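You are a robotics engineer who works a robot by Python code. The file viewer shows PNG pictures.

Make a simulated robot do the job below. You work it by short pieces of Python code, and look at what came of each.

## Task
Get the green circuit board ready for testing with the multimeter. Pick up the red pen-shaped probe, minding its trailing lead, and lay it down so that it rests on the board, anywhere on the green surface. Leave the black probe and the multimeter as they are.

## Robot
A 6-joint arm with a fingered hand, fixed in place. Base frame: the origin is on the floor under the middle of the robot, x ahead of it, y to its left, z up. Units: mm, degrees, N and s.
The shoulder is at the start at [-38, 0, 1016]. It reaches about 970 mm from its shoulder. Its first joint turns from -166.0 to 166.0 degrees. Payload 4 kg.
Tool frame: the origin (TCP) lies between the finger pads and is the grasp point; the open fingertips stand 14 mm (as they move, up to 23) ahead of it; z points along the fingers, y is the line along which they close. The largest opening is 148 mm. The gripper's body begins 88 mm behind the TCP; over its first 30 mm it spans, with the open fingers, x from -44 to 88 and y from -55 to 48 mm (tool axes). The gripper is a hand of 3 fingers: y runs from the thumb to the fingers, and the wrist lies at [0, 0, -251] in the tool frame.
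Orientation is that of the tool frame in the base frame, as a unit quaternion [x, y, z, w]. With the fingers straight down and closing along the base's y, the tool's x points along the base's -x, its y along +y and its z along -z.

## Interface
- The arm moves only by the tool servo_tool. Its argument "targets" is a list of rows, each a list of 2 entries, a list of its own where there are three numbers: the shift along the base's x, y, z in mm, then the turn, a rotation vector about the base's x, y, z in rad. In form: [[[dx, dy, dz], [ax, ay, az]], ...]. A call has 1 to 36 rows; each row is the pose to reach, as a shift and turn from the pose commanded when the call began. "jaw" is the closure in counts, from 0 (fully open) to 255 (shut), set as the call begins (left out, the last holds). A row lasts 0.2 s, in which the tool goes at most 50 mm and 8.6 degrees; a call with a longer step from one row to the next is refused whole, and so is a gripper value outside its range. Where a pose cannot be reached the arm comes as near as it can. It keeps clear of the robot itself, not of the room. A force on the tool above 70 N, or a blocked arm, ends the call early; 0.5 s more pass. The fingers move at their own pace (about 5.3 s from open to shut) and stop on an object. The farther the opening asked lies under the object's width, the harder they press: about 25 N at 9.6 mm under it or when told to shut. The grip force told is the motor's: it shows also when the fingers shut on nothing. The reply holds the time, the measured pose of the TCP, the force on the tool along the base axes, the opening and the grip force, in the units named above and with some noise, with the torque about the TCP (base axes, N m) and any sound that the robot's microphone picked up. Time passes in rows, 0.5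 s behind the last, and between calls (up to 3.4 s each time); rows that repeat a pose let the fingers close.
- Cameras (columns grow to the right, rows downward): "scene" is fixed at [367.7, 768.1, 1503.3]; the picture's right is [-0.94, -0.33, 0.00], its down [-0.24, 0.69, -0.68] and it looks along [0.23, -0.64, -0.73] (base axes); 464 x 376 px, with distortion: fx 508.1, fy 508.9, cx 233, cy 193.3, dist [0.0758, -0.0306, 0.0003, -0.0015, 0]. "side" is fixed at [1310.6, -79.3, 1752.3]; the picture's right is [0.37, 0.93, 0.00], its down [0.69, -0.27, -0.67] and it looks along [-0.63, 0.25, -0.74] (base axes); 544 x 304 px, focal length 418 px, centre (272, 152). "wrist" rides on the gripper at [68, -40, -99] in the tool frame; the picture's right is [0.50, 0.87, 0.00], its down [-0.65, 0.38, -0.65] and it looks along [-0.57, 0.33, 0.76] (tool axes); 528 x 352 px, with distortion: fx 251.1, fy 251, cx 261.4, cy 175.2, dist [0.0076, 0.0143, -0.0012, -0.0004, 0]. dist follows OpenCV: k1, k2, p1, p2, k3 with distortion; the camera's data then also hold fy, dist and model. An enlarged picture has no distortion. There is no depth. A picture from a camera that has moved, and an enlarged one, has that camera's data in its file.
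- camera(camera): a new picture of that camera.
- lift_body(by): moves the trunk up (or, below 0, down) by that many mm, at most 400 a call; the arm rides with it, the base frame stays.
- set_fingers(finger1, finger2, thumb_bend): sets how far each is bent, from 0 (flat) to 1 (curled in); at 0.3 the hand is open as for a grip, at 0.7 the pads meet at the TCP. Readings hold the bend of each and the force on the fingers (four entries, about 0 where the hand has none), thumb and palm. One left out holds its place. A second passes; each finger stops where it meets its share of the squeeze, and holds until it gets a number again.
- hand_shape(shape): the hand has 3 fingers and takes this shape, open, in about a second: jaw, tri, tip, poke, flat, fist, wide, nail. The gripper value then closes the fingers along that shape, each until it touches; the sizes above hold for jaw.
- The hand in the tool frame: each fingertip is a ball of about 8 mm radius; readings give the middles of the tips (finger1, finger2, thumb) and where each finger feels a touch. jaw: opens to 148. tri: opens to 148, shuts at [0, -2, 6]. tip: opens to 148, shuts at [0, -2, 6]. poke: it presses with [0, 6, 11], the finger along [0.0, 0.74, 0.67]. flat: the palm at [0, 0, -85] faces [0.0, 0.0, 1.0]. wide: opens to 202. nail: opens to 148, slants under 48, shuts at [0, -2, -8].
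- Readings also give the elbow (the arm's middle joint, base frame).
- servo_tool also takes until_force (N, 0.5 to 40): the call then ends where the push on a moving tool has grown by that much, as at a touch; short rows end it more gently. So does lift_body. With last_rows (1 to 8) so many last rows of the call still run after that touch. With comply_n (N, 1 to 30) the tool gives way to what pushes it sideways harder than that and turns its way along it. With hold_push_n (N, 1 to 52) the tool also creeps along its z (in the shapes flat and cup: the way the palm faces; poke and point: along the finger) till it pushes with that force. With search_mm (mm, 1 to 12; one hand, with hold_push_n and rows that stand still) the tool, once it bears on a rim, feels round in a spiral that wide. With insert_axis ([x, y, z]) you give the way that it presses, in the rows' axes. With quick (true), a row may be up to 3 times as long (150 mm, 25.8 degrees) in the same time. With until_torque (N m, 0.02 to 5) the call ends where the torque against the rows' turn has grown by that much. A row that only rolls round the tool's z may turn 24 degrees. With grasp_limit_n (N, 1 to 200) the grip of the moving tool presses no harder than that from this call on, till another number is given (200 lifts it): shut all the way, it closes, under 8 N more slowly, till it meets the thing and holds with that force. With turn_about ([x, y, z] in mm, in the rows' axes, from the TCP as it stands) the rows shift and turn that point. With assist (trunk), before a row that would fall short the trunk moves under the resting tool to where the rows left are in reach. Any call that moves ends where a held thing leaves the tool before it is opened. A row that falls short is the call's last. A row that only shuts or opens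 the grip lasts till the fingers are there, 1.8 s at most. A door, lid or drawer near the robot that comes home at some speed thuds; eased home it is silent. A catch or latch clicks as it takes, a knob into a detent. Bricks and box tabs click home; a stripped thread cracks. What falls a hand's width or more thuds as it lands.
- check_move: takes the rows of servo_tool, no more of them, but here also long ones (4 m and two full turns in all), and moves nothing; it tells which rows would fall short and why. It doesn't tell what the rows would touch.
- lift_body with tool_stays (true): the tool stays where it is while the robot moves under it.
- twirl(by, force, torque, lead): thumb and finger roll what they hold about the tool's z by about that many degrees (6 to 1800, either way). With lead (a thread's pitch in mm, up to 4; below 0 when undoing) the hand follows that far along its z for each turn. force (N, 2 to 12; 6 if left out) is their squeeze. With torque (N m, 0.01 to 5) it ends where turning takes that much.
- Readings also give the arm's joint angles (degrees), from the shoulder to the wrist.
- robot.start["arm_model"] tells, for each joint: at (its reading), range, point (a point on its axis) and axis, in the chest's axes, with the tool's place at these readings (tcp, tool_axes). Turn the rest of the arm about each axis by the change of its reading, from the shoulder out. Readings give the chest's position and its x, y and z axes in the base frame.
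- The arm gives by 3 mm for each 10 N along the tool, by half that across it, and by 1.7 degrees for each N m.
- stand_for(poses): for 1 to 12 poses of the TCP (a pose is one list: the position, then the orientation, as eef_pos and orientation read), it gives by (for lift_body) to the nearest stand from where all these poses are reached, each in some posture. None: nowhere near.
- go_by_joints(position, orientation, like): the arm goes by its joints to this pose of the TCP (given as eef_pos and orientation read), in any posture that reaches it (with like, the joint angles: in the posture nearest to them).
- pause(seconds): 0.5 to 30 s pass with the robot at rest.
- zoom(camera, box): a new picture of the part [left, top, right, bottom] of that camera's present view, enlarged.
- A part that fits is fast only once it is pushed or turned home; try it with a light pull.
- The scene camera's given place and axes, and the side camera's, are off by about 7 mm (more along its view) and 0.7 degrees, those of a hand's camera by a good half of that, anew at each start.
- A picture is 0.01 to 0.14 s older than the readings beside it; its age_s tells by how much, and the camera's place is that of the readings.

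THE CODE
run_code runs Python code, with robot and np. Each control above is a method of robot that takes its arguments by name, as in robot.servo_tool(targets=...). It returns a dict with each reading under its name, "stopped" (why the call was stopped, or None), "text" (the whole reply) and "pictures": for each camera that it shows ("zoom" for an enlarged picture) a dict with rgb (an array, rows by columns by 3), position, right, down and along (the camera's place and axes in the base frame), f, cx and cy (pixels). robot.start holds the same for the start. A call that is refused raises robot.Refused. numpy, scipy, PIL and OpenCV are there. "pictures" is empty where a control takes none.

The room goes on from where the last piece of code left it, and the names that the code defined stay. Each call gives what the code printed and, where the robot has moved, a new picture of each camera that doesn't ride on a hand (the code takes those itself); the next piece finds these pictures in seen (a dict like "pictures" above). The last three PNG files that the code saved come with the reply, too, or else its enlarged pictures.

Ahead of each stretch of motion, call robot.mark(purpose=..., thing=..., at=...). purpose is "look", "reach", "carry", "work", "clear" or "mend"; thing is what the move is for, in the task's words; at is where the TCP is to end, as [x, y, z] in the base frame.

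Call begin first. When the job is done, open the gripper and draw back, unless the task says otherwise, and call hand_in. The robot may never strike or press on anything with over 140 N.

Request:
begin()

```text
The code runs in /workdir/runs/start0.
clock: 0.0
eef_pos: [498.1, 16.6, 1004.8]
orientation: [0.0, 1.0, 0.001, -0.001]
force: [0.7, 0.1, 0.3]
ft_torque: [-0.01, 0.02, 0.0]
grip_width: 148.0
grasp_force: 0.1
shape: jaw
bend: [0.3, 0.3, 0.3]
finger forces: [0.0, 0.1, 0.0, 0.1, 0.1, 0.1]
fingertips: [[70.9, 41.2, 6.4], [-70.9, 41.7, 5.2], [-0.5, -81.6, 6.3]]
joint angles: [-2.0, 15.2, 0.0, 83.5, -0.4, 70.4, -88.0]
elbow: [159.5, 3.1, 1336.5]
trunk travel left (down, up): [-166.0, 151.0]
chest position: [-68.8, -0.4, 1022.5]
chest axes: [[0.9817, 0.0004, -0.1905], [-0.0004, 1.0, 0.0], [0.1905, 0.0001, 0.9817]]
at 0 s; pictures: scene, side
```

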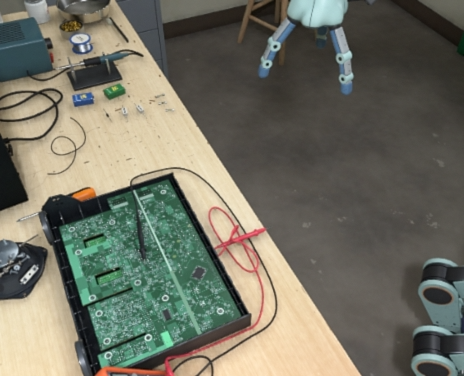

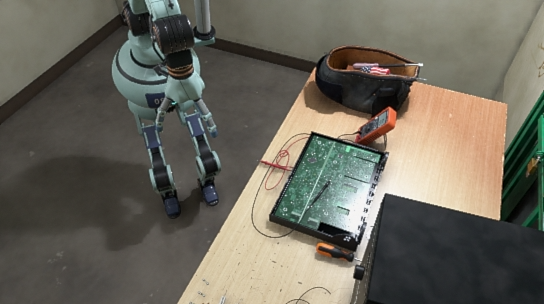

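```python
from PIL import Image
print(robot.start.keys())
for k,v in robot.start['pictures'].items():
    print(k,{a:b for a,b in v.items() if a!='rgb'})
print(robot.start['arm_model'])
z1=robot.zoom(camera='scene',box=[190,185,290,285])
z2=robot.zoom(camera='side',box=[245,125,325,205])
w=robot.camera(camera='wrist')
print(z1['text'],z2['text'],w['text'])
for n,z in (('z1',z1['pictures']['zoom']),('z2',z2['pictures']['zoom']),('w',w['pictures']['wrist'])):
    print(n,z['rgb'].shape,{a:b for a,b in z.items() if a!='rgb'})
    Image.fromarray(z['rgb']).save(n+'.png')
```

```text
dict_keys(['stopped', 'text', 'clock', 'eef_pos', 'orientation', 'force', 'ft_torque', 'grip_width', 'grasp_force', 'shape', 'bend', 'finger forces', 'fingertips', 'joint angles', 'elbow', 'trunk travel left (down, up)', 'chest position', 'chest axes', 'pictures', 'arm_model'])
scene {'position': array([ 367.7,  768.1, 1503.3]), 'right': array([-0.9432, -0.3321,  0.    ]), 'down': array([-0.2433,  0.6909, -0.6808]), 'along': array([ 0.2261, -0.6421, -0.7325]), 'f': 508.1, 'cx': 233.0, 'cy': 193.3, 'fy': 508.9, 'dist': array([ 0.0758, -0.0306,  0.0003, -0.0015,  0.    ]), 'model': 'radial', 'age_s': 0.038}
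wrist {'position': array([ 431. ,  -23.4, 1102.1]), 'right': array([-5.007e-01,  8.656e-01,  6.000e-04]), 'down': array([0.6546, 0.3782, 0.6545]), 'along': array([ 0.5663,  0.3281, -0.7561]), 'f': 251.1, 'cx': 261.4, 'cy': 175.2, 'fy': 251.0, 'dist': array([ 0.0076,  0.0143, -0.0012, -0.0004,  0.    ]), 'model': 'radial', 'age_s': 0.021}
side {'position': array([1310.6,  -79.3, 1752.3]), 'right': array([0.3661, 0.9306, 0.    ]), 'down': array([ 0.6893, -0.2712, -0.6718]), 'along': array([-0.6251,  0.2459, -0.7408]), 'f': 417.6, 'cx': 272.0, 'cy': 152.0, 'age_s': 0.044}
{'at': [-1.96, 15.16, 0.0, 83.47, -0.4, 70.38, -87.96], 'range': [[-164.0, 164.0], [-84.0, 118.0], [0.0, 0.0], [2.0, 147.0], [-164.0, 164.0], [-115.0, 115.0], [-172.0, 172.0]], 'point': [[30.0, 0.0, -167.5], [30.0, 0.0, 0.0], [59.4, 1.0, 108.4], [164.5, 4.6, 351.4], [279.5, 8.5, 372.4], [511.7, 16.5, 337.2], [525.1, 16.5, 268.5]], 'axis': [[0.0, 0.0, -1.0], [-0.0341, 0.9994, 0.0], [0.0, 0.0, 0.0], [-0.0341, 0.9994, 0.0], [0.9881, 0.0338, -0.15], [-0.0352, 0.9994, -0.0068], [0.1907, 0.0, -0.9816]], 'slides': [False, False, False, False, False, False, False], 'tcp': [559.5, 16.5, 91.1], 'tool_axes': [[-0.9816, -0.0003, -0.1907], [-0.0003, 1.0, -0.0001], [0.1907, 0.0, -0.9816]]}
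3.81 times; it has an f, cx and cy of its own 3.80 times; it has an f, cx and cy of its own taken
z1 (380, 464, 3) {'position': array([ 367.7,  768.1, 1503.3]), 'right': array([-0.9432, -0.3321,  0.    ]), 'down': array([-0.2433,  0.6909, -0.6808]), 'along': array([ 0.2261, -0.6421, -0.7325]), 'f': 1938.3, 'cx': 205.2, 'cy': 31.6, 'age_s': 0.038}
z2 (304, 544, 3) {'position': array([1310.6,  -79.3, 1752.3]), 'right': array([0.3661, 0.9306, 0.    ]), 'down': array([ 0.6893, -0.2712, -0.6718]), 'along': array([-0.6251,  0.2459, -0.7408]), 'f': 1586.9, 'cx': 222.6, 'cy': 102.6, 'age_s': 0.044}
w (352, 528, 3) {'position': array([ 431. ,  -23.4, 1102.1]), 'right': array([-5.007e-01,  8.656e-01,  6.000e-04]), 'down': array([0.6546, 0.3782, 0.6545]), 'along': array([ 0.5663,  0.3281, -0.7561]), 'f': 251.1, 'cx': 261.4, 'cy': 175.2, 'fy': 251.0, 'dist': array([ 0.0076,  0.0143, -0.0012, -0.0004,  0.    ]), 'model': 'radial', 'age_s': 0.021}
at 0 s; pictures: z1.png, z2.png, w.png
```

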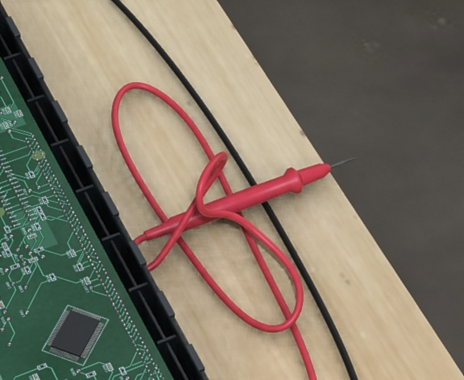

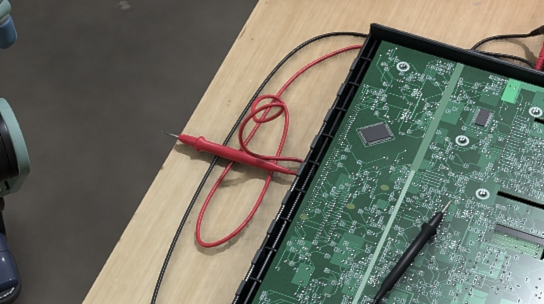

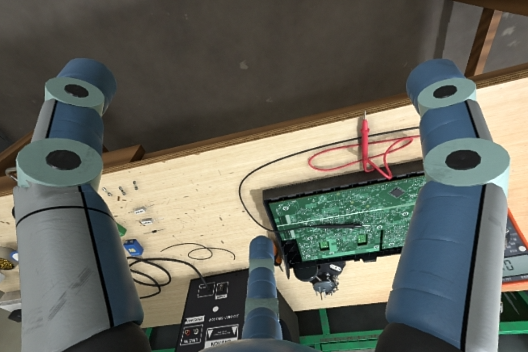

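```python
import cv2
def zm(cam,box,name,scale=2):
    z=robot.zoom(camera=cam,box=box)['pictures']['zoom']
    im=Image.fromarray(z['rgb']); im=im.resize((im.width*scale,im.height*scale),Image.LANCZOS); im.save(name+'.png')
    print(name,z['rgb'].shape,z['f'],z['cx'],z['cy'])
    z['scale']=scale
    return z
a=zm('scene',[200,205,277,267],'a')
b=zm('side',[235,140,325,190],'b')
c=zm('wrist',[320,110,424,180],'c')
```

```text
a (380, 464, 3) 3061.3 198.8 -66.3
b (304, 544, 3) 2524.3 223.6 73.4
c (354, 528, 3) 1270.8 -293.6 329.2
at 0 s; pictures: a.png, b.png, c.png
```

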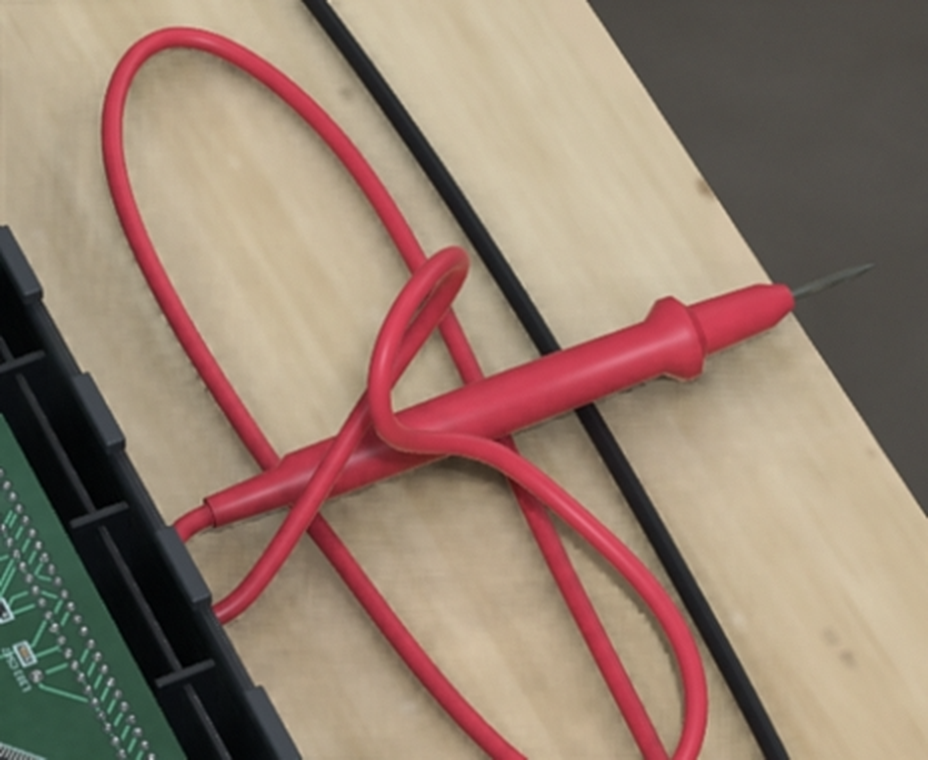

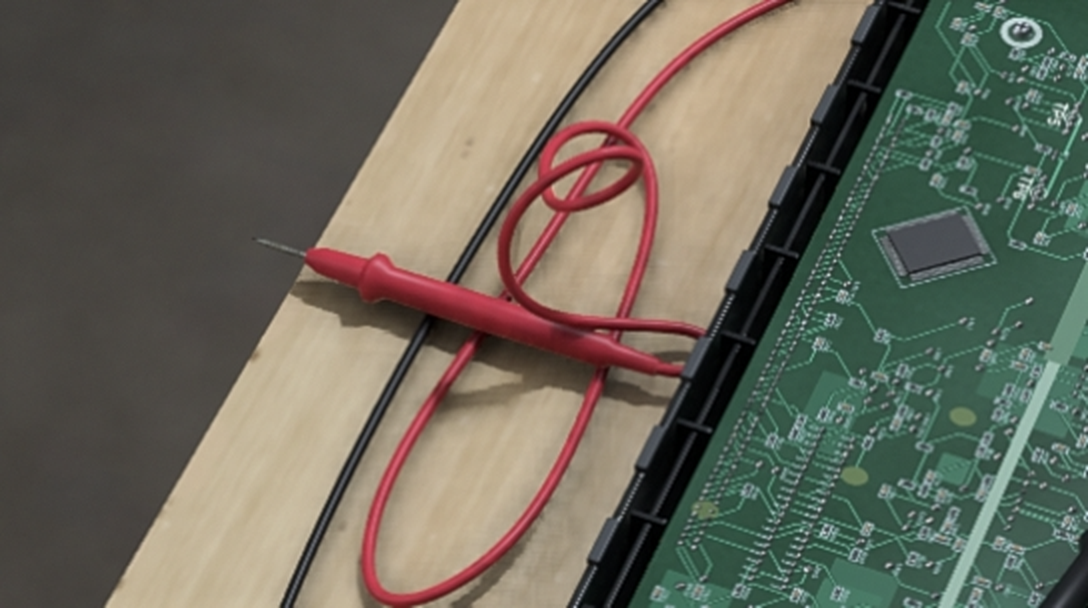

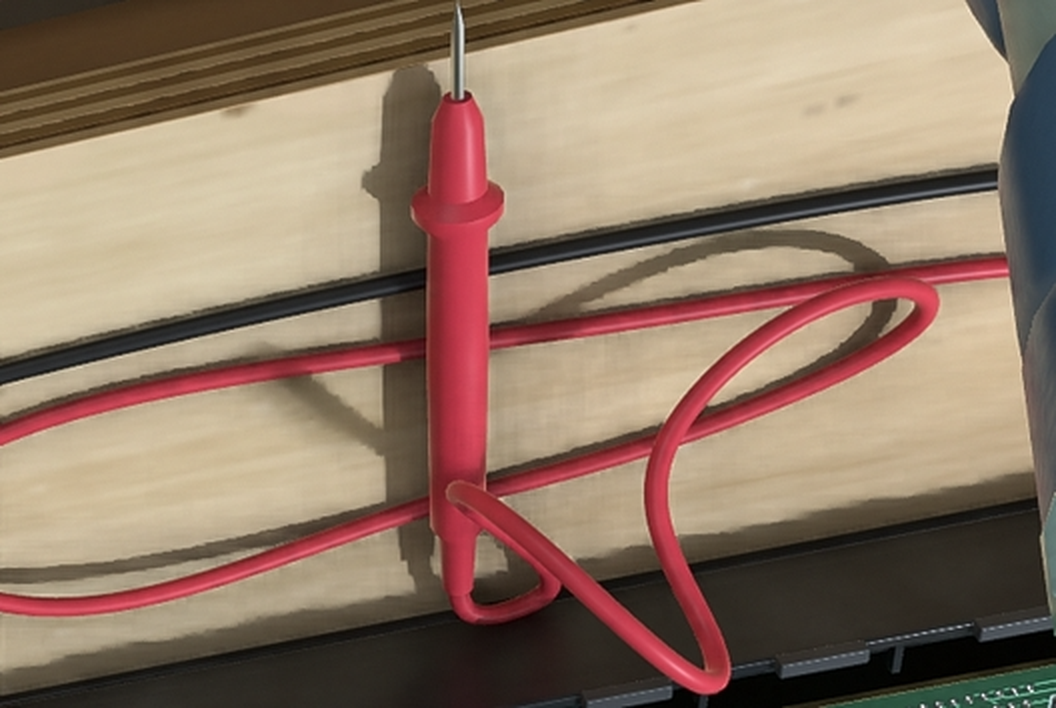

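```python
def ray(z,u,v):
    s=z.get('scale',1)
    u=(u+0.5)/s-0.5 if s!=1 else u; v=(v+0.5)/s-0.5 if s!=1 else v
    if 'dist' in z:
        K=np.array([[z['f'],0,z['cx']],[0,z['fy'],z['cy']],[0,0,1]])
        x,y=cv2.undistortPoints(np.array([[[u,v]]],float),K,np.array(z['dist']))[0,0]
    else:
        x=(u-z['cx'])/z['f']; y=(v-z['cy'])/z['f']
    d=np.array(z['along'])+x*np.array(z['right'])+y*np.array(z['down'])
    return np.array(z['position'],float),d/np.linalg.norm(d)
def tri(*obs):
    A=np.zeros((3,3));B=np.zeros(3);R=[ray(*o) for o in obs]
    for p,d in R:
        M=np.eye(3)-np.outer(d,d);A+=M;B+=M@p
    X=np.linalg.solve(A,B)
    return X.round(1),[round(float(np.linalg.norm(np.cross(X-p,d))),1) for p,d in R]
def onz(z,u,v,h):
    p,d=ray(z,u,v); return (p+d*(h-p[2])/d[2]).round(1)
def proj(z,X):
    d=np.array(X,float)-z['position']; x=d@z['right']/(d@z['along']); y=d@z['down']/(d@z['along'])
    s=z.get('scale',1)
    if 'dist' in z:
        k1,k2,p1,p2,k3=z['dist'];r=x*x+y*y
        x,y=x*(1+k1*r+k2*r*r)+2*p1*x*y+p2*(r+2*x*x), y*(1+k1*r+k2*r*r)+p1*(r+2*y*y)+2*p2*x*y
        return np.array([x*z['f']+z['cx'],y*z['fy']+z['cy']])
    return (np.array([x*z['f']+z['cx'],y*z['f']+z['cy']])+0.5)*s-0.5
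print('nose',tri((a,793,297),(b,308,258),(c,458,97)))
print('tip',tri((a,873,265),(b,253,239)))
print('collar',tri((a,677,338),(b,373,278),(c,457,207)))
print('rear',tri((a,210,512),(b,660,367),(c,457,595)))
print('knot1',tri((a,703,187),(b,257,352),(c,236,111)))
print('knot2',tri((a,848,657),(b,468,143),(c,845,100)))
d=zm('scene',[20,150,290,376],'d')
e=zm('side',[240,95,440,275],'e',3)
f=zm('wrist',[230,100,440,280],'f')
```

```text
nose (array([508. , 195.6, 775.4]), [2.4, 2.2, 1.7])
tip (array([496.9, 185.9, 776.1]), [1.3, 1.3])
collar (array([521.5, 208.7, 775.7]), [1.5, 1.8, 1.7])
rear (array([576.1, 263.9, 776.2]), [1.6, 3.0, 2.3])
knot1 (array([528.1, 174. , 769. ]), [1.6, 2.4, 1.8])
knot2 (array([481.6, 250.8, 768. ]), [1.5, 2.0, 2.4])
d (380, 464, 3) 863.3 361.9 73.3
e (304, 544, 3) 705.3 157.2 96.3
f (354, 528, 3) 494.4 120.1 147.7
at 0 s; pictures: d.png, e.png, f.png
```

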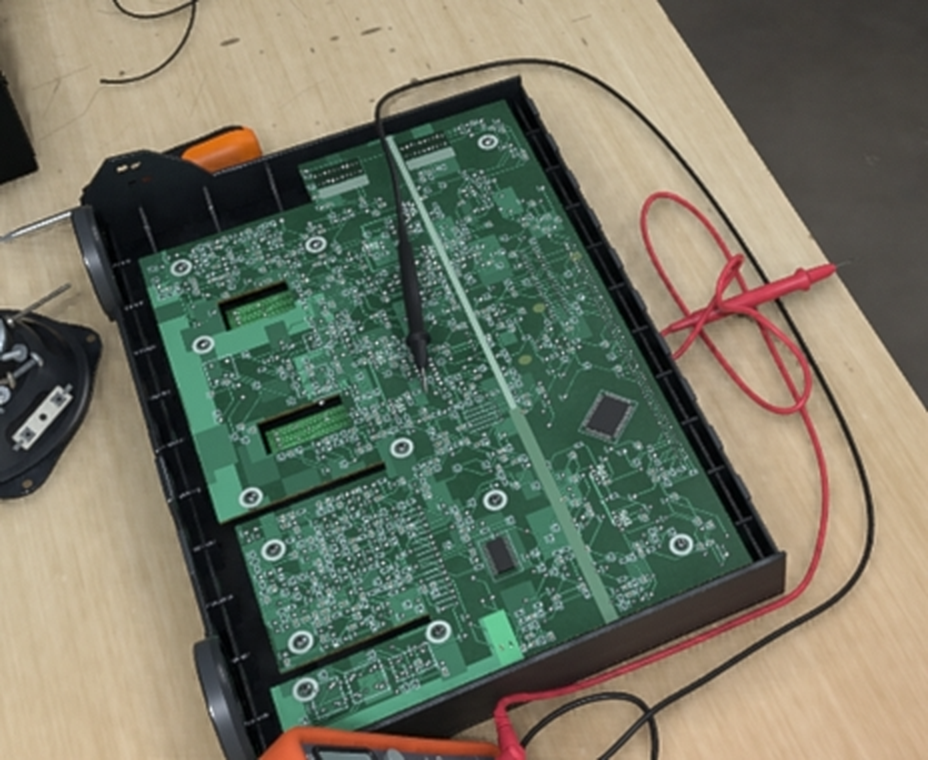

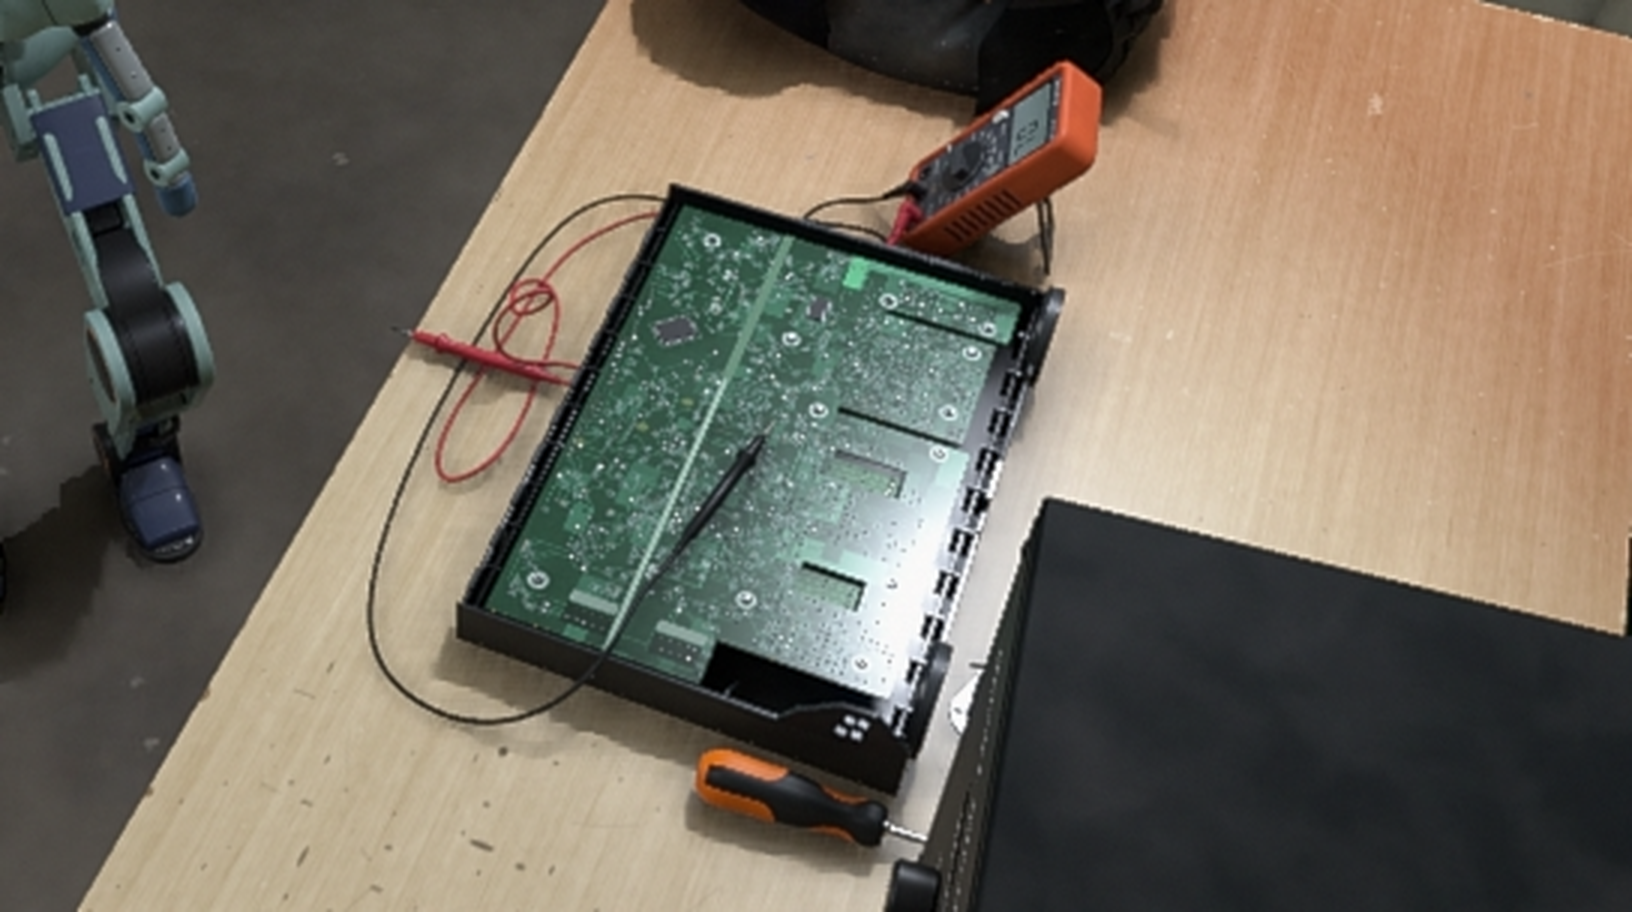

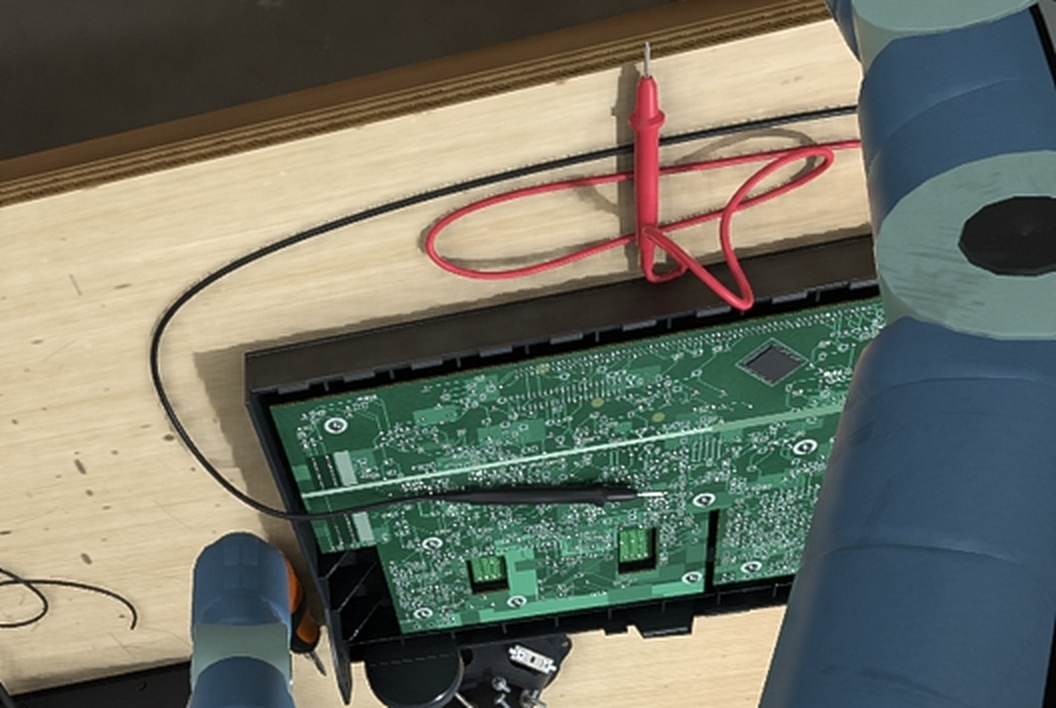

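```python
L={'A':[(d,487,142),(e,537,580),(f,336,425)],
'B':[(d,316,244),(e,746,600),(f,433,543)],
'C':[(d,181,267),(e,862,664),(f,423,612)],
'D':[(d,203,344),(e,892,583),(f,516,601)],
'E':[(d,401,447),(e,818,410),(f,704,499)],
'F':[(d,494,499),(e,791,339),(f,805,447)],
'G':[(d,681,544),(e,712,241)],
'H':[(d,251,497),(e,938,454),(f,692,578)],
'I':[(d,273,549),(e,948,412),(f,752,567)],
'J':[(d,300,641),(e,972,352)],
'K':[(d,438,631),(e,888,300)],
'chip':[(d,609,416),(e,676,330),(f,773,362)],
'rim0':[(d,520,77),(e,458,604),(f,246,392)],
'rim1':[(d,785,552),(e,670,184)],
'bcollar':[(d,419,338),(e,748,455),(f,605,494)],
'btip':[(d,425,392),(f,665,494)],
'nose':[(a,793,297),(b,308,258),(c,458,97)],
'tip':[(a,873,265),(b,253,239),(f,647,42)],
'collar':[(a,677,338),(b,373,278),(c,457,207)],
'rear':[(a,210,512),(b,660,367),(c,457,595)],
'k1':[(a,703,187),(b,257,352),(c,236,111)],
'k2':[(a,848,657),(b,468,143),(c,845,100)],
}
for k,o in L.items(): print(k,tri(*o))
# lead: curves in a, b, c
ca=[(210,512),(180,530),(215,615),(260,575),(300,515),(340,450),(380,385),(420,330),(455,280),(455,257),(425,280),(390,340),(378,400),(395,435),(450,443),(500,458),(560,497),(620,555),(670,620),(697,690),(685,760)]
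cb=[(660,367),(690,370),(705,333),(660,326),(610,324),(560,318),(520,295),(505,255),(515,210),(550,178),(590,157),(630,152),(637,168),(610,192),(570,205),(547,190),(547,155),(570,132),(605,127),(640,150),(652,200),(640,270),(622,330),(598,385),(575,450),(535,515),(480,570),(400,600),(370,560),(385,480),(420,410),(470,345),(520,275),(570,205),(625,120),(680,55),(780,2)]
cc=[(457,595),(470,615),(510,612),(548,590),(545,560),(500,525),(455,493),(490,505),(550,562),(620,625),(680,675),(712,685),(715,655),(685,590),(660,520),(660,460),(695,400),(760,340),(830,300),(900,287),(930,300),(900,340),(820,385),(700,427),(560,470),(490,490),(420,512),(300,555),(170,595),(60,607),(0,603)]
def dens(cv,n=12):
    cv=np.array(cv,float);return np.concatenate([np.linspace(cv[i],cv[i+1],n,endpoint=False) for i in range(len(cv)-1)])
Db,Dc=dens(cb),dens(cc)
for u,v in ca:
    best=[]
    for h in np.arange(762,880,1.0):
        X=onz(a,u,v,h)
        eb=np.min(np.linalg.norm(Db-proj(b,X),axis=1))/4; ec=np.min(np.linalg.norm(Dc-proj(c,X),axis=1))/6
        best.append((np.hypot(eb,ec),X))
    best.sort(key=lambda t:t[0]); print((u,v),round(best[0][0],1),best[0][1])
```

```text
A (array([712. , 190.6, 794. ]), [2.9, 3.0, 2.9])
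B (array([766. , 289.1, 793.8]), [3.7, 4.1, 4.3])
C (array([824.8, 327.1, 793.4]), [4.5, 5.0, 5.4])
D (array([787.3, 366.2, 794.2]), [3.6, 5.3, 5.6])
E (array([665.8, 386.5, 793.9]), [2.5, 4.4, 4.6])
F (array([612. , 397.2, 794. ]), [1.9, 4.3, 4.3])
G (array([521.5, 391.2, 797.8]), [0.0, 0.0])
H (array([719.7, 435. , 793.9]), [2.8, 4.5, 4.8])
I (array([695.7, 455.7, 794.1]), [3.0, 4.7, 5.1])
J (array([661.9, 493.2, 800.8]), [0.0, 0.0])
K (array([606.9, 468. , 799.8]), [0.4, 0.4])
chip (array([579.4, 336.3, 794.3]), [1.3, 3.9, 3.6])
rim0 (array([712.6, 142.4, 797.7]), [4.6, 4.7, 4.7])
rim1 (array([473.9, 383.9, 806.3]), [0.0, 0.0])
bcollar (array([683.2, 330.9, 801. ]), [3.5, 4.2, 4.5])
btip (array([668.1, 354.9, 797.9]), [1.7, 1.7])
nose (array([508. , 195.6, 775.4]), [2.4, 2.2, 1.7])
tip (array([497.7, 185.1, 775.7]), [1.7, 1.6, 1.7])
collar (array([521.5, 208.7, 775.7]), [1.5, 1.8, 1.7])
rear (array([576.1, 263.9, 776.2]), [1.6, 3.0, 2.3])
k1 (array([528.1, 174. , 769. ]), [1.6, 2.4, 1.8])
k2 (array([481.6, 250.8, 768. ]), [1.5, 2.0, 2.4])
(210, 512) 3.7 [574.4 264.4 779. ]
(180, 530) 1.4 [578.  267.6 777. ]
(215, 615) 2.5 [567.7 280.2 777. ]
(260, 575) 0.7 [564.  271.3 777. ]
(300, 515) 0.5 [561.5 261.2 780. ]
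(340, 450) 0.7 [559.2 250.2 783. ]
(380, 385) 0.6 [555.8 241.9 790. ]
(420, 330) 0.7 [551.6 236.2 798. ]
(455, 280) 1.4 [541.3 251.  831. ]
(455, 257) 3.0 [546.  236.9 818. ]
(425, 280) 1.0 [547.1 247.  824. ]
(390, 340) 0.8 [547.7 260.4 826. ]
(378, 400) 0.5 [555.7 243.2 788. ]
(395, 435) 0.8 [552.4 244.8 783. ]
(450, 443) 1.1 [539.9 256.6 801. ]
(500, 458) 3.4 [534.6 249.5 791. ]
(560, 497) 0.5 [523.4 255.5 794. ]
(620, 555) 1.0 [512.  262.5 794. ]
(670, 620) 2.3 [503.9 263.3 783. ]
(697, 690) 1.8 [497.1 271.6 780. ]
(685, 760) 3.4 [495.8 281.  776. ]
at 0 s; pictures: none, as the robot has not moved
```

```python
g=zm('scene',[245,0,370,105],'g')
h=zm('side',[140,80,240,150],'h')
P0=np.array(robot.start['eef_pos'])
from scipy.spatial.transform import Rotation as Rot
R0=Rot.from_quat(robot.start['orientation'])
for t in robot.start['fingertips']:
    X=P0+R0.apply(t); print(X.round(1),proj(g,X).round(),proj(h,X).round(),proj(robot.start['pictures']['wrist'],X).round())
i_=zm('scene',[195,215,285,290],'i')
```

```text
g (380, 464, 3) 1866.6 -40.2 701.9
h (304, 544, 3) 1813.6 628.1 312.7
[427.2  57.8 998.6] [720. 685.] [636. 183.] [440.  77.]
[569.   58.3 999.5] [117. 562.] [764. 479.] [264. 250.]
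[498.6 -65.  998.3] [532. 351.] [294. 432.] [89. 78.]
i (380, 464, 3) 2590.7 196.1 -110.6
at 0 s; pictures: g.png, h.png, i.png
```

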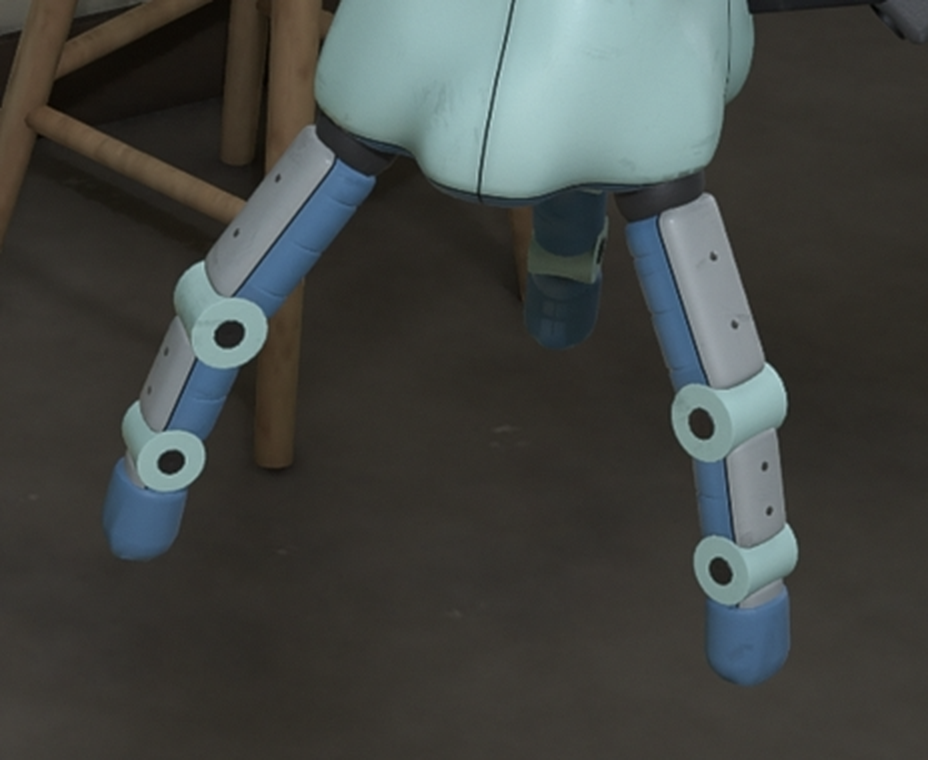

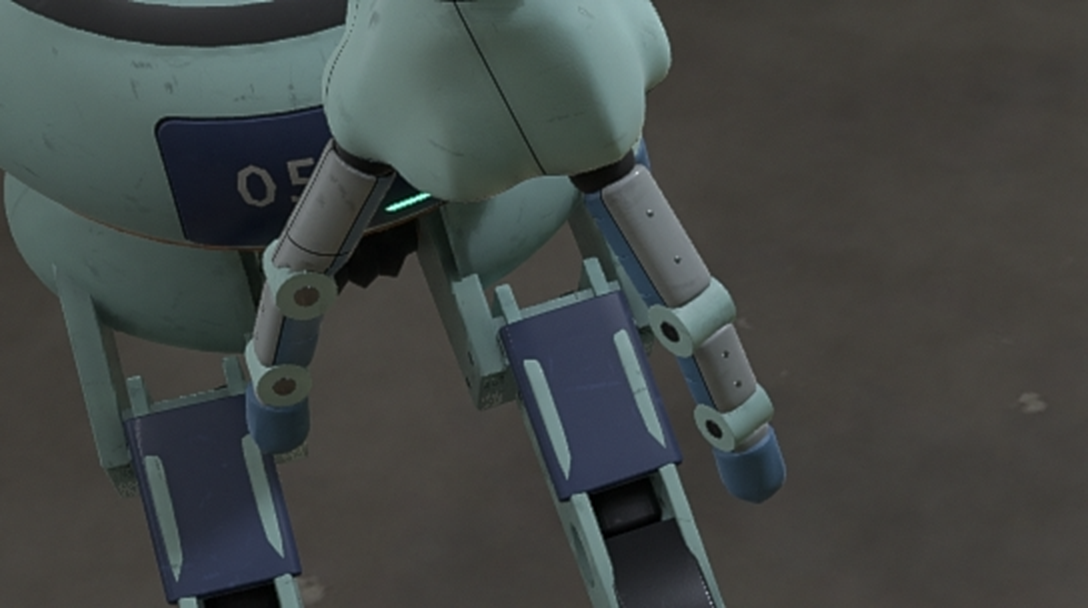

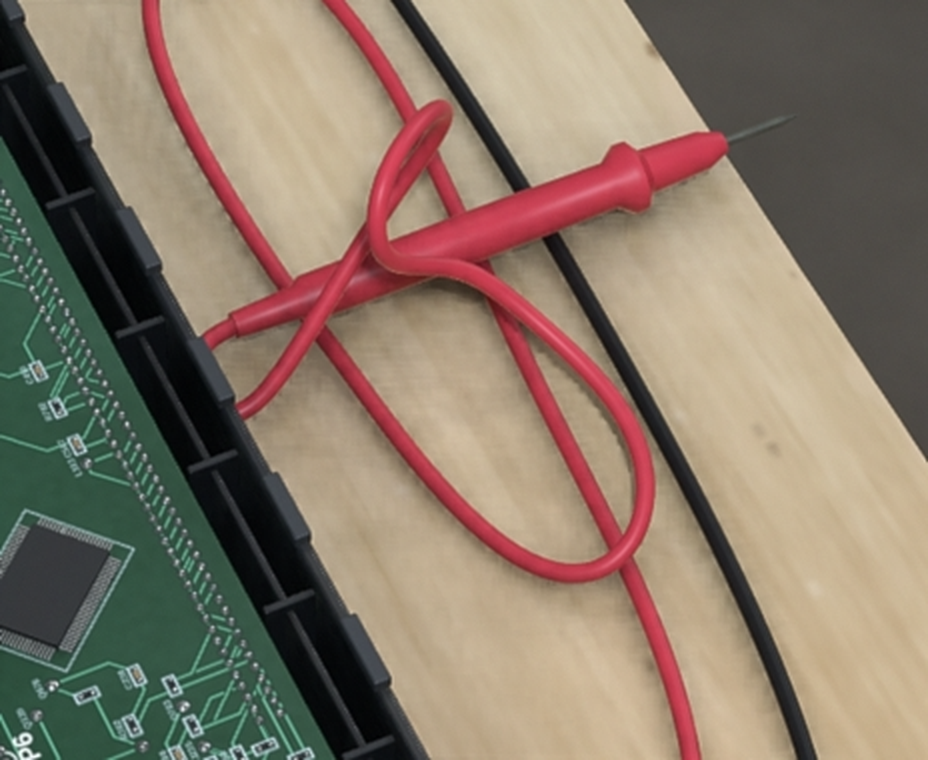

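```python
from scipy.optimize import least_squares
for z in (a,d,g,i_): z['cam']=0
for z in (b,e,h): z['cam']=1
for z in (c,f): z['cam']=2
tips=[P0+R0.apply(t) for t in robot.start['fingertips']]
known=[(g,748,647,tips[0]),(g,141,525,tips[1]),(g,559,315,tips[2]),(h,753,472,tips[1]),(h,280,425,tips[2])]
def corr(z,x):
    q=x[6*z['cam']:6*z['cam']+6]; M=np.array([z['right'],z['down'],z['along']]).T
    M2=M@Rot.from_rotvec(np.radians(q[3:])).as_matrix()
    o=dict(z); o['position']=z['position']+M@q[:3]; o['right'],o['down'],o['along']=M2.T; return o
def bundle(L):
    keys=list(L)
    def res(x):
        r=[]
        for ci,(sp,sr) in enumerate(((4.5,.45),(4.5,.45),(2.5,.25))):
            r+=list(x[6*ci:6*ci+3]/(sp*np.array([1,1,1.5])))+list(x[6*ci+3:6*ci+6]/sr)
        for j,k in enumerate(keys):
            for z,u,v in L[k]: r+=list((proj(corr(z,x),x[18+3*j:21+3*j])-[u,v])/2.0)
        for z,u,v,X in known: r+=list((proj(corr(z,x),X)-[u,v])/4.0)
        return np.array(r)
    x0=np.concatenate([np.zeros(18)]+[tri(*L[k])[0] for k in keys])
    s=least_squares(res,x0,loss='soft_l1')
    print(s.cost,s.x[:18].reshape(3,6).round(2))
    return s.x[:18],{k:s.x[18+3*j:21+3*j] for j,k in enumerate(keys)}
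CX,PT=bundle(L)
N=PT['rear']-PT['nose'];N[2]=0;N/=np.linalg.norm(N);T=np.array([-N[1],N[0],0]);O=PT['nose'].copy();O[2]=0
def st(X): X=np.array(X)-O; return np.array([X@N,X@T,X[2]]).round(1)
print(N)
for k in PT: print(k,PT[k].round(1),st(PT[k]))
A_,B_,C_,I_=[corr(z,CX) for z in (a,b,c,i_)]
ci=[(235,323),(208,340),(243,410),(275,380),(310,330),(345,270),(380,218),(410,175),(435,140),(443,112),(425,112),(398,150),(378,205),(380,250),(410,265),(460,268),(500,292),(560,345),(615,400),(643,470),(635,535),(590,572),(530,565),(470,520),(400,440),(320,335),(280,270),(210,170),(165,80)]
Di=dens(ci,3);hs=np.arange(764,860,1.0)
cost=np.zeros((len(Di),len(hs)));XX=np.zeros((len(Di),len(hs),3))
for m,(u,v) in enumerate(Di):
    for n,hh in enumerate(hs):
        X=onz(I_,u,v,hh);XX[m,n]=X
        eb=np.min(np.linalg.norm(Db-proj(B_,X),axis=1))/4; ec=np.min(np.linalg.norm(Dc-proj(C_,X),axis=1))/6
        cost[m,n]=eb**2+ec**2
acc=cost[0].copy();bk=[]
Tm=0.03*(hs[:,None]-hs[None,:])**2
for m in range(1,len(Di)):
    t=acc[None,:]+Tm;bk.append(t.argmin(1));acc=t.min(1)+cost[m]
n=acc.argmin();path=[n]
for q in bk[::-1]: n=q[n];path.append(n)
path=path[::-1]
for m in range(0,len(Di),2): print(Di[m].round(),st(XX[m,path[m]]),round(cost[m,path[m]]**.5,1))
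zt=PT['k1'][2]+1.6
print('black',[st(onz(A_,u,v,zt)) for u,v in [(430,160),(548,345),(590,415),(690,595)]])
print('red',[st(onz(A_,u,v,zt)) for u,v in [(340,145),(410,250),(470,375),(535,520),(610,675)]])
print('edge',[st(onz(A_,u,v,zt-1.6)) for u,v in [(588,0),(928,520)]])
```

```text
19.123454001752457 [[ 0.15  6.26  3.18 -0.15 -0.28 -0.42]
 [-2.17  2.84  1.22 -0.03  0.26  0.42]
 [ 1.53 -0.8  -5.47 -0.28  0.04 -0.02]]
[0.70662737 0.70758586 0.        ]
A [714.5 195.7 788.8] [ 141.8 -149.7  788.8]
B [768.3 294.8 789. ] [ 249.8 -117.8  789. ]
C [827.3 332.8 788.8] [ 318.4 -132.6  788.8]
D [789.3 372.3 789.7] [319.5 -77.9 789.7]
E [667.  392.9 789.6] [247.7  23.3 789.6]
F [612.7 403.8 789.8] [217.   69.4 789.8]
G [522.2 396.  790.1] [147.6 127.9 790.1]
H [721.  441.6 789.8] [320.3  19.4 789.8]
I [696.8 462.4 790.1] [317.9  51.2 790.1]
J [662.7 498.5 790.8] [319.4 100.9 790.8]
K [607.6 473.3 790.6] [262.6 122.  790.6]
chip [580.  342.7 789.7] [150.7  49.3 789.7]
rim0 [715.6 146.9 792.6] [ 108.  -184.9  792.6]
rim1 [474.7 388.8 799.2] [108.9 156.4 799.2]
bcollar [684.7 337.2 796.4] [220.8 -28.7 796.4]
btip [668.4 363.9 795.9] [228.1   1.7 795.9]
nose [508.4 201.2 769.8] [  0.    0.  769.8]
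tip [498.2 190.7 769.7] [-1.470e+01 -2.000e-01  7.697e+02]
collar [522.1 214.6 770. ] [ 1.91e+01 -2.00e-01  7.70e+02]
rear [577.1 270.  770.9] [ 97.1   0.  770.9]
k1 [528.9 179.2 762.5] [ -1.1 -30.1 762.5]
k2 [481.6 256.9 762.7] [ 20.4  58.3 762.7]
[235. 323.] [9.62e+01 4.00e-01 7.71e+02] 1.8
[217. 334.] [9.97e+01 6.00e-01 7.70e+02] 0.5
[220. 363.] [102.6   8.6 773. ] 2.0
[243. 410.] [101.7  15.9 768. ] 0.7
[264. 390.] [ 97.1  14.9 770. ] 0.8
[287. 363.] [ 91.6  12.1 771. ] 0.5
[310. 330.] [ 85.5   8.7 773. ] 0.7
[333. 290.] [ 79.   4. 775.] 0.4
[357. 253.] [7.28e+01 4.00e-01 7.78e+02] 0.6
[380. 218.] [ 66.9  -2.7 781. ] 0.7
[400. 189.] [ 62.3  -4.1 785. ] 0.8
[418. 163.] [ 59.1  -3.7 791. ] 0.6
[435. 140.] [ 56.3  -2.8 797. ] 0.5
[440. 121.] [ 56.2  -1.1 804. ] 0.5
[437. 112.] [ 59.    3.4 813. ] 0.8
[425. 112.] [ 63.   7. 819.] 0.6
[407. 137.] [ 69.1  12.7 822. ] 0.5
[391. 168.] [ 74.2  17.6 822. ] 0.9
[378. 205.] [ 78.8  22.2 820. ] 0.4
[379. 235.] [ 79.7  24.5 815. ] 0.2
[390. 255.] [ 77.9  24.8 809. ] 0.6
[410. 265.] [ 73.8  24.  803. ] 0.6
[443. 267.] [ 66.9  22.6 797. ] 0.2
[473. 276.] [ 61.7  23.8 793. ] 0.6
[500. 292.] [ 57.8  26.1 789. ] 1.5
[540. 327.] [ 53.2  32.3 784. ] 0.8
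[578. 363.] [ 49.5  40.  781. ] 0.5
[615. 400.] [ 46.6  48.1 779. ] 0.3
[634. 447.] [ 47.   56.3 776. ] 0.5
[640. 492.] [ 49.5  63.7 774. ] 0.7
[635. 535.] [ 53.3  69.3 771. ] 0.5
[605. 560.] [ 59.3  70.5 769. ] 0.4
[570. 570.] [ 64.9  68.5 767. ] 0.7
[530. 565.] [ 70.   63.7 765. ] 1.2
[490. 535.] [ 73.4  55.4 765. ] 0.7
[447. 493.] [ 76.1  43.9 764. ] 0.8
[400. 440.] [ 78.9  31.2 765. ] 1.0
[347. 370.] [ 81.   13.8 765. ] 0.7
[307. 313.] [ 8.22e+01 -3.00e-01  7.65e+02] 1.0
[280. 270.] [ 82.8 -10.2 766. ] 1.3
[233. 203.] [ 84.8 -25.9 768. ] 1.7
[195. 140.] [ 85.6 -41.3 769. ] 1.2
black [array([ 35.9, -51.9, 764.1]), array([ 35.2, -11.1, 764.1]), array([ 35.4,   3.6, 764.1]), array([ 36.9,  39.6, 764.1])]
red [array([ 47.2, -60.6, 764.1]), array([ 46.4, -36.9, 764.1]), array([ 48.5, -11. , 764.1]), array([ 51.5,  17.7, 764.1]), array([ 53.9,  47.3, 764.1])]
edge [array([ -2. , -72.6, 762.5]), array([ -1.9,  41.4, 762.5])]
at 0 s; pictures: none, as the robot has not moved
```

```python
cmdP=P0.copy();cmdYaw=0.0
def W(s,t,z): return O+s*N+t*T+np.array([0,0,z])
def show(r):
    print({k:r[k] for k in r if k not in('text','pictures','chest axes','chest position')})
yawG=np.degrees(np.arctan2(N[1],N[0]))-180
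pre=W(42.5,-4.2,858)
n=25;rows=[]
for k in range(1,n+1):
    u=k/n;s=3*u*u-2*u**3
    uz=u**1.3;sz=3*uz*uz-2*uz**3
    dp=(pre-cmdP)*np.array([s,s,sz])
    rows.append([dp.round(2).tolist(),[0,0,float(np.radians(yawG)*s)]])
ck=robot.check_move(targets=rows);print(ck['text'])
def quat(yaw): return (Rot.from_euler('z',yaw,degrees=True)*Rot.from_quat([0,1,0,0])).as_quat().tolist()
print(robot.stand_for(poses=[W(42.5,-4.2,777).tolist()+quat(yawG),W(170,0,803).tolist()+quat(yawG+80),W(170,0,950).tolist()+quat(yawG+80)])['text'])
print(pre,yawG)
```

```text
every row is in reach
fingertips at the last pose, as now bent (base frame): [[621.0, 249.0, 852.0], [521.0, 149.0, 852.0], [484.0, 286.0, 852.0]]
by: None
[541.42630388 228.33037451 858.        ] -134.96116758424586
at 0 s; pictures: scene, side
```

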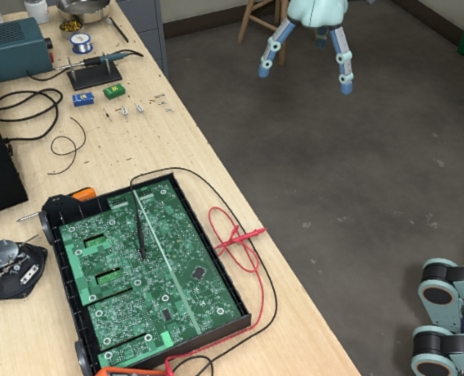

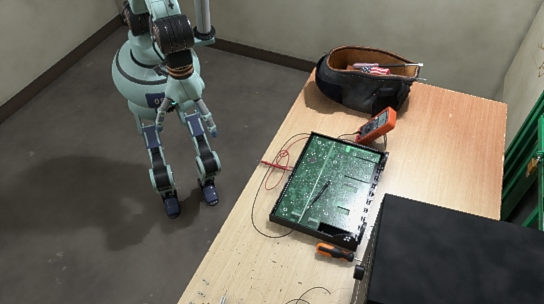

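```python
def row(p,yaw): return [(np.array(p)-cmdP).round(2).tolist(),[0,0,float(np.radians(yaw-cmdYaw))]]
for nm,p,y in [('grasp',W(42.5,-4.2,777),yawG),('lift',W(42.5,-4.2,860),yawG),('over',W(170,0,850),yawG+80),('place',W(170,0,803),yawG+80),('place2',W(160,-40,803),yawG+80),('place3',W(180,30,803),yawG+60),('over2',W(150,-30,840),yawG+80)]:
    print(nm,p.round(),robot.check_move(targets=[row(pre,yawG),row(p,y)])['text'],robot.stand_for(poses=[p.tolist()+quat(y)])['text'])
```

```text
grasp [541. 228. 777.] every row is in reach
fingertips at the last pose, as now bent (base frame): [[621.0, 249.0, 771.0], [521.0, 149.0, 771.0], [484.0, 286.0, 771.0]] by: 0.0
lift [541. 228. 860.] every row is in reach
fingertips at the last pose, as now bent (base frame): [[621.0, 249.0, 854.0], [521.0, 149.0, 854.0], [484.0, 286.0, 854.0]] by: 100.0
over [629. 322. 850.] would fall short: row 2 (row 2: the arm is stretched; short by 24.0 mm and 15.0 degrees; the last pose is in reach with the trunk moved by 150.0 mm; with assist the robot looks for a place from which the rows are in reach)
fingertips at the last pose, as now bent (base frame): [[622.0, 403.0, 844.0], [704.0, 287.0, 844.0], [562.0, 274.0, 844.0]] by: None
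place [629. 322. 803.] would fall short: row 2 (row 2: the arm is stretched; short by 21.0 mm and 11.0 degrees; the last pose is in reach with the trunk moved by 150.0 mm; with assist the robot looks for a place from which the rows are in reach)
fingertips at the last pose, as now bent (base frame): [[622.0, 403.0, 797.0], [704.0, 287.0, 797.0], [562.0, 274.0, 797.0]] by: None
place2 [650. 286. 803.] would fall short: row 2 (row 2: the arm is stretched; short by 26.0 mm and 15.0 degrees; the last pose is in reach with the trunk moved by 150.0 mm; with assist the robot looks for a place from which the rows are in reach)
fingertips at the last pose, as now bent (base frame): [[643.0, 368.0, 797.0], [725.0, 251.0, 797.0], [584.0, 239.0, 797.0]] by: None
place3 [614. 350. 803.] would fall short: row 2 (row 2: the arm is stretched; short by 23.0 mm and 9.0 degrees; the last pose is in reach with the trunk moved by 150.0 mm; with assist the robot looks for a place from which the rows are in reach)
fingertips at the last pose, as now bent (base frame): [[636.0, 429.0, 797.0], [673.0, 292.0, 797.0], [536.0, 328.0, 797.0]] by: None
over2 [636. 286. 840.] would fall short: row 2 (row 2: the arm is stretched; short by 13.0 mm and 8.0 degrees; the last pose is in reach with the trunk moved by 100.0 mm; with assist the robot looks for a place from which the rows are in reach)
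fingertips at the last pose, as now bent (base frame): [[629.0, 368.0, 834.0], [711.0, 251.0, 834.0], [569.0, 239.0, 834.0]] by: None
at 0 s; pictures: scene, side
```

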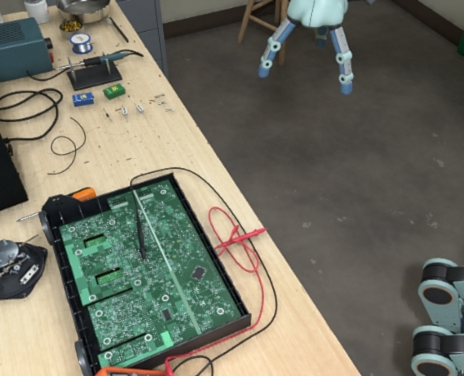

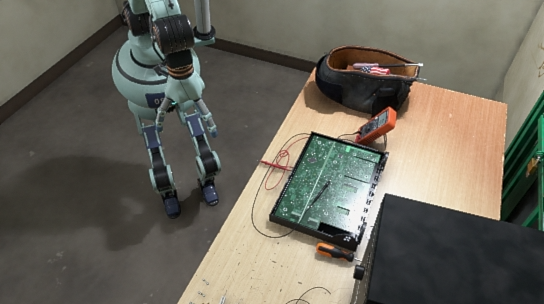

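```python
def Rt(yaw,lean=0): return Rot.from_euler('z',yaw,degrees=True)*Rot.from_quat([0,1,0,0])*Rot.from_euler('x',-lean,degrees=True)
print(Rt(yawG+75,10).as_matrix().round(2))
for s,t in [(150,0),(160,0),(170,0),(160,-40),(175,50),(175,80),(160,90)]:
    out=[]
    for lean in (0,4,8,12,16):
        p=W(s,t,803)
        out.append(robot.stand_for(poses=[p.tolist()+Rt(yawG+75,lean).as_quat().tolist()])['text'])
    print(s,t,p.round(),round(np.hypot(p[0]+38,p[1])),out)
for s in (130,140,150,160,170,180,190,200,210):
    p=W(s,0,803);print(s,robot.check_move(targets=[row(pre,yawG),row(p,yawG+75)])['text'].split('\n')[0][:190])
```

```text
[[-0.5   0.85  0.15]
 [ 0.87  0.49  0.09]
 [-0.    0.17 -0.98]]
150 0 [614. 307. 803.] 721 ['by: None', 'by: None', 'by: 100.0', 'by: 100.0', 'by: 100.0']
160 0 [621. 314. 803.] 731 ['by: None', 'by: None', 'by: None', 'by: 100.0', 'by: 100.0']
170 0 [629. 322. 803.] 740 ['by: None', 'by: None', 'by: None', 'by: 100.0', 'by: 100.0']
160 -40 [650. 286. 803.] 745 ['by: None', 'by: None', 'by: None', 'by: 100.0', 'by: 100.0']
175 50 [597. 360. 803.] 730 ['by: None', 'by: None', 'by: None', 'by: 100.0', 'by: 100.0']
175 80 [575. 382. 803.] 722 ['by: None', 'by: None', 'by: 100.0', 'by: 100.0', 'by: 100.0']
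160 90 [558. 378. 803.] 706 ['by: None', 'by: 100.0', 'by: 100.0', 'by: 100.0', 'by: 0.0']
130 every row is in reach
140 every row is in reach
150 every row is in reach
160 would fall short: row 2 (row 2: the arm is stretched; short by 10.0 mm and 5.0 degrees; the last pose is in reach with the trunk moved by 100.0 mm; with assist the robot looks for a place fr
170 would fall short: row 2 (row 2: the arm is stretched; short by 21.0 mm and 11.0 degrees; the last pose is in reach with the trunk moved by 150.0 mm; with assist the robot looks for a place f
180 would fall short: row 2 (row 2: the arm is stretched; short by 33.0 mm and 16.0 degrees; no clear posture reaches the last pose from here; it does with the tool turned by [15.0, -26.0, 0.0] 
190 would fall short: row 2 (row 2: the arm is stretched; short by 43.0 mm and 20.0 degrees; no clear posture reaches the last pose from here; it does with the tool turned by [15.0, -26.0, 0.0] 
200 would fall short: row 2 (row 2: the arm is stretched; short by 54.0 mm and 24.0 degrees; no clear posture reaches the last pose from here; it does with the tool turned by [15.0, -26.0, 0.0] 
210 would fall short: row 2 (row 2: the arm is stretched; short by 63.0 mm and 26.0 degrees; no clear posture reaches the last pose from here; it does with the tool turned by [15.0, -26.0, 0.0]
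at 0 s; pictures: scene, side
```

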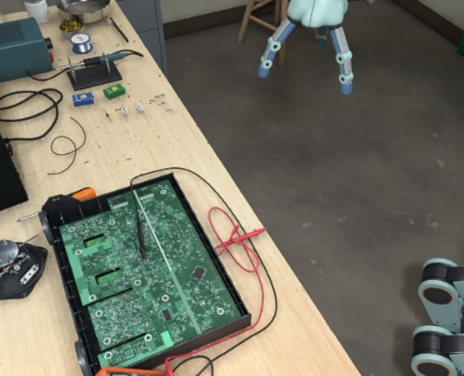

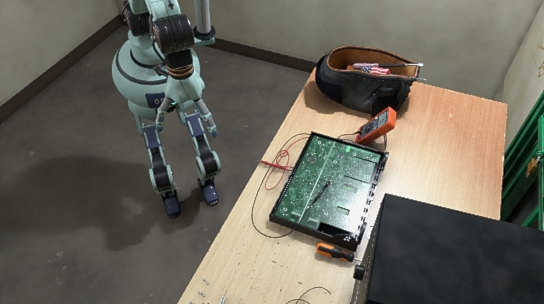

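```python
cmdR=R0
def rowR(p,R): return [(np.array(p)-cmdP).round(2).tolist(),(R*cmdR.inv()).as_rotvec().round(5).tolist()]
ck=robot.check_move(targets=[rowR(pre,Rt(yawG)),rowR(W(42.5,-4.2,777),Rt(yawG)),rowR(W(50,0,860),Rt(yawG+10)),rowR(W(184,50,860),Rt(yawG+75,8)),rowR(W(184,50,803),Rt(yawG+75,7)),rowR(W(170,45,920),Rt(yawG+75,8))])
print(ck['text'])
if ck['text'].startswith('every row'):
    robot.mark(purpose='reach',thing='red probe',at=W(42.5,-4.2,777).round(1).tolist())
    r=robot.servo_tool(targets=rows,jaw=183)
    cmdP=cmdP+np.array(rows[-1][0]);cmdR=Rot.from_rotvec(rows[-1][1])*cmdR
    show(r)
    w1=robot.camera(camera='wrist')['pictures']['wrist']
    Image.fromarray(w1['rgb']).resize((1056,704),Image.LANCZOS).save('w1.png')
    for k in ('nose','collar','rear','k1','k2'): print(k,proj(w1,PT[k])*2)
```

```text
every row is in reach
fingertips at the last pose, as now bent (base frame): [[598.0, 435.0, 919.0], [669.0, 312.0, 920.0], [528.0, 313.0, 903.0]]
{'stopped': None, 'clock': 5.5, 'eef_pos': [540.4, 228.1, 858.0], 'orientation': [0.923, 0.384, 0.001, 0.0], 'force': [0.2, -0.4, 0.0], 'ft_torque': [0.0, -0.01, -0.02], 'grip_width': 40.3, 'grasp_force': 0.1, 'shape': 'jaw', 'bend': [0.59, 0.59, 0.59], 'finger forces': [0.1, 0.1, 0.0, 0.0, 0.0, 0.0], 'fingertips': [[25.2, 14.6, 5.7], [-24.7, 13.4, 6.1], [0.1, -28.8, 6.2]], 'joint angles': [-22.5, 37.3, 0.0, 71.2, -4.7, 61.5, 69.2], 'elbow': [247.0, 96.4, 1242.8], "joints allow a turn about the tool's z of": [100.0, -240.0], 'trunk travel left (down, up)': [-166.0, 151.0]}
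nose [460.80064819 264.76779579]
collar [481.55682987 229.85522701]
rear [593.81013657  34.54070249]
k1 [520.50929964 286.9855746 ]
k2 [345.52177919 145.76702937]
at 6 s; pictures: scene, side, w1.png
```

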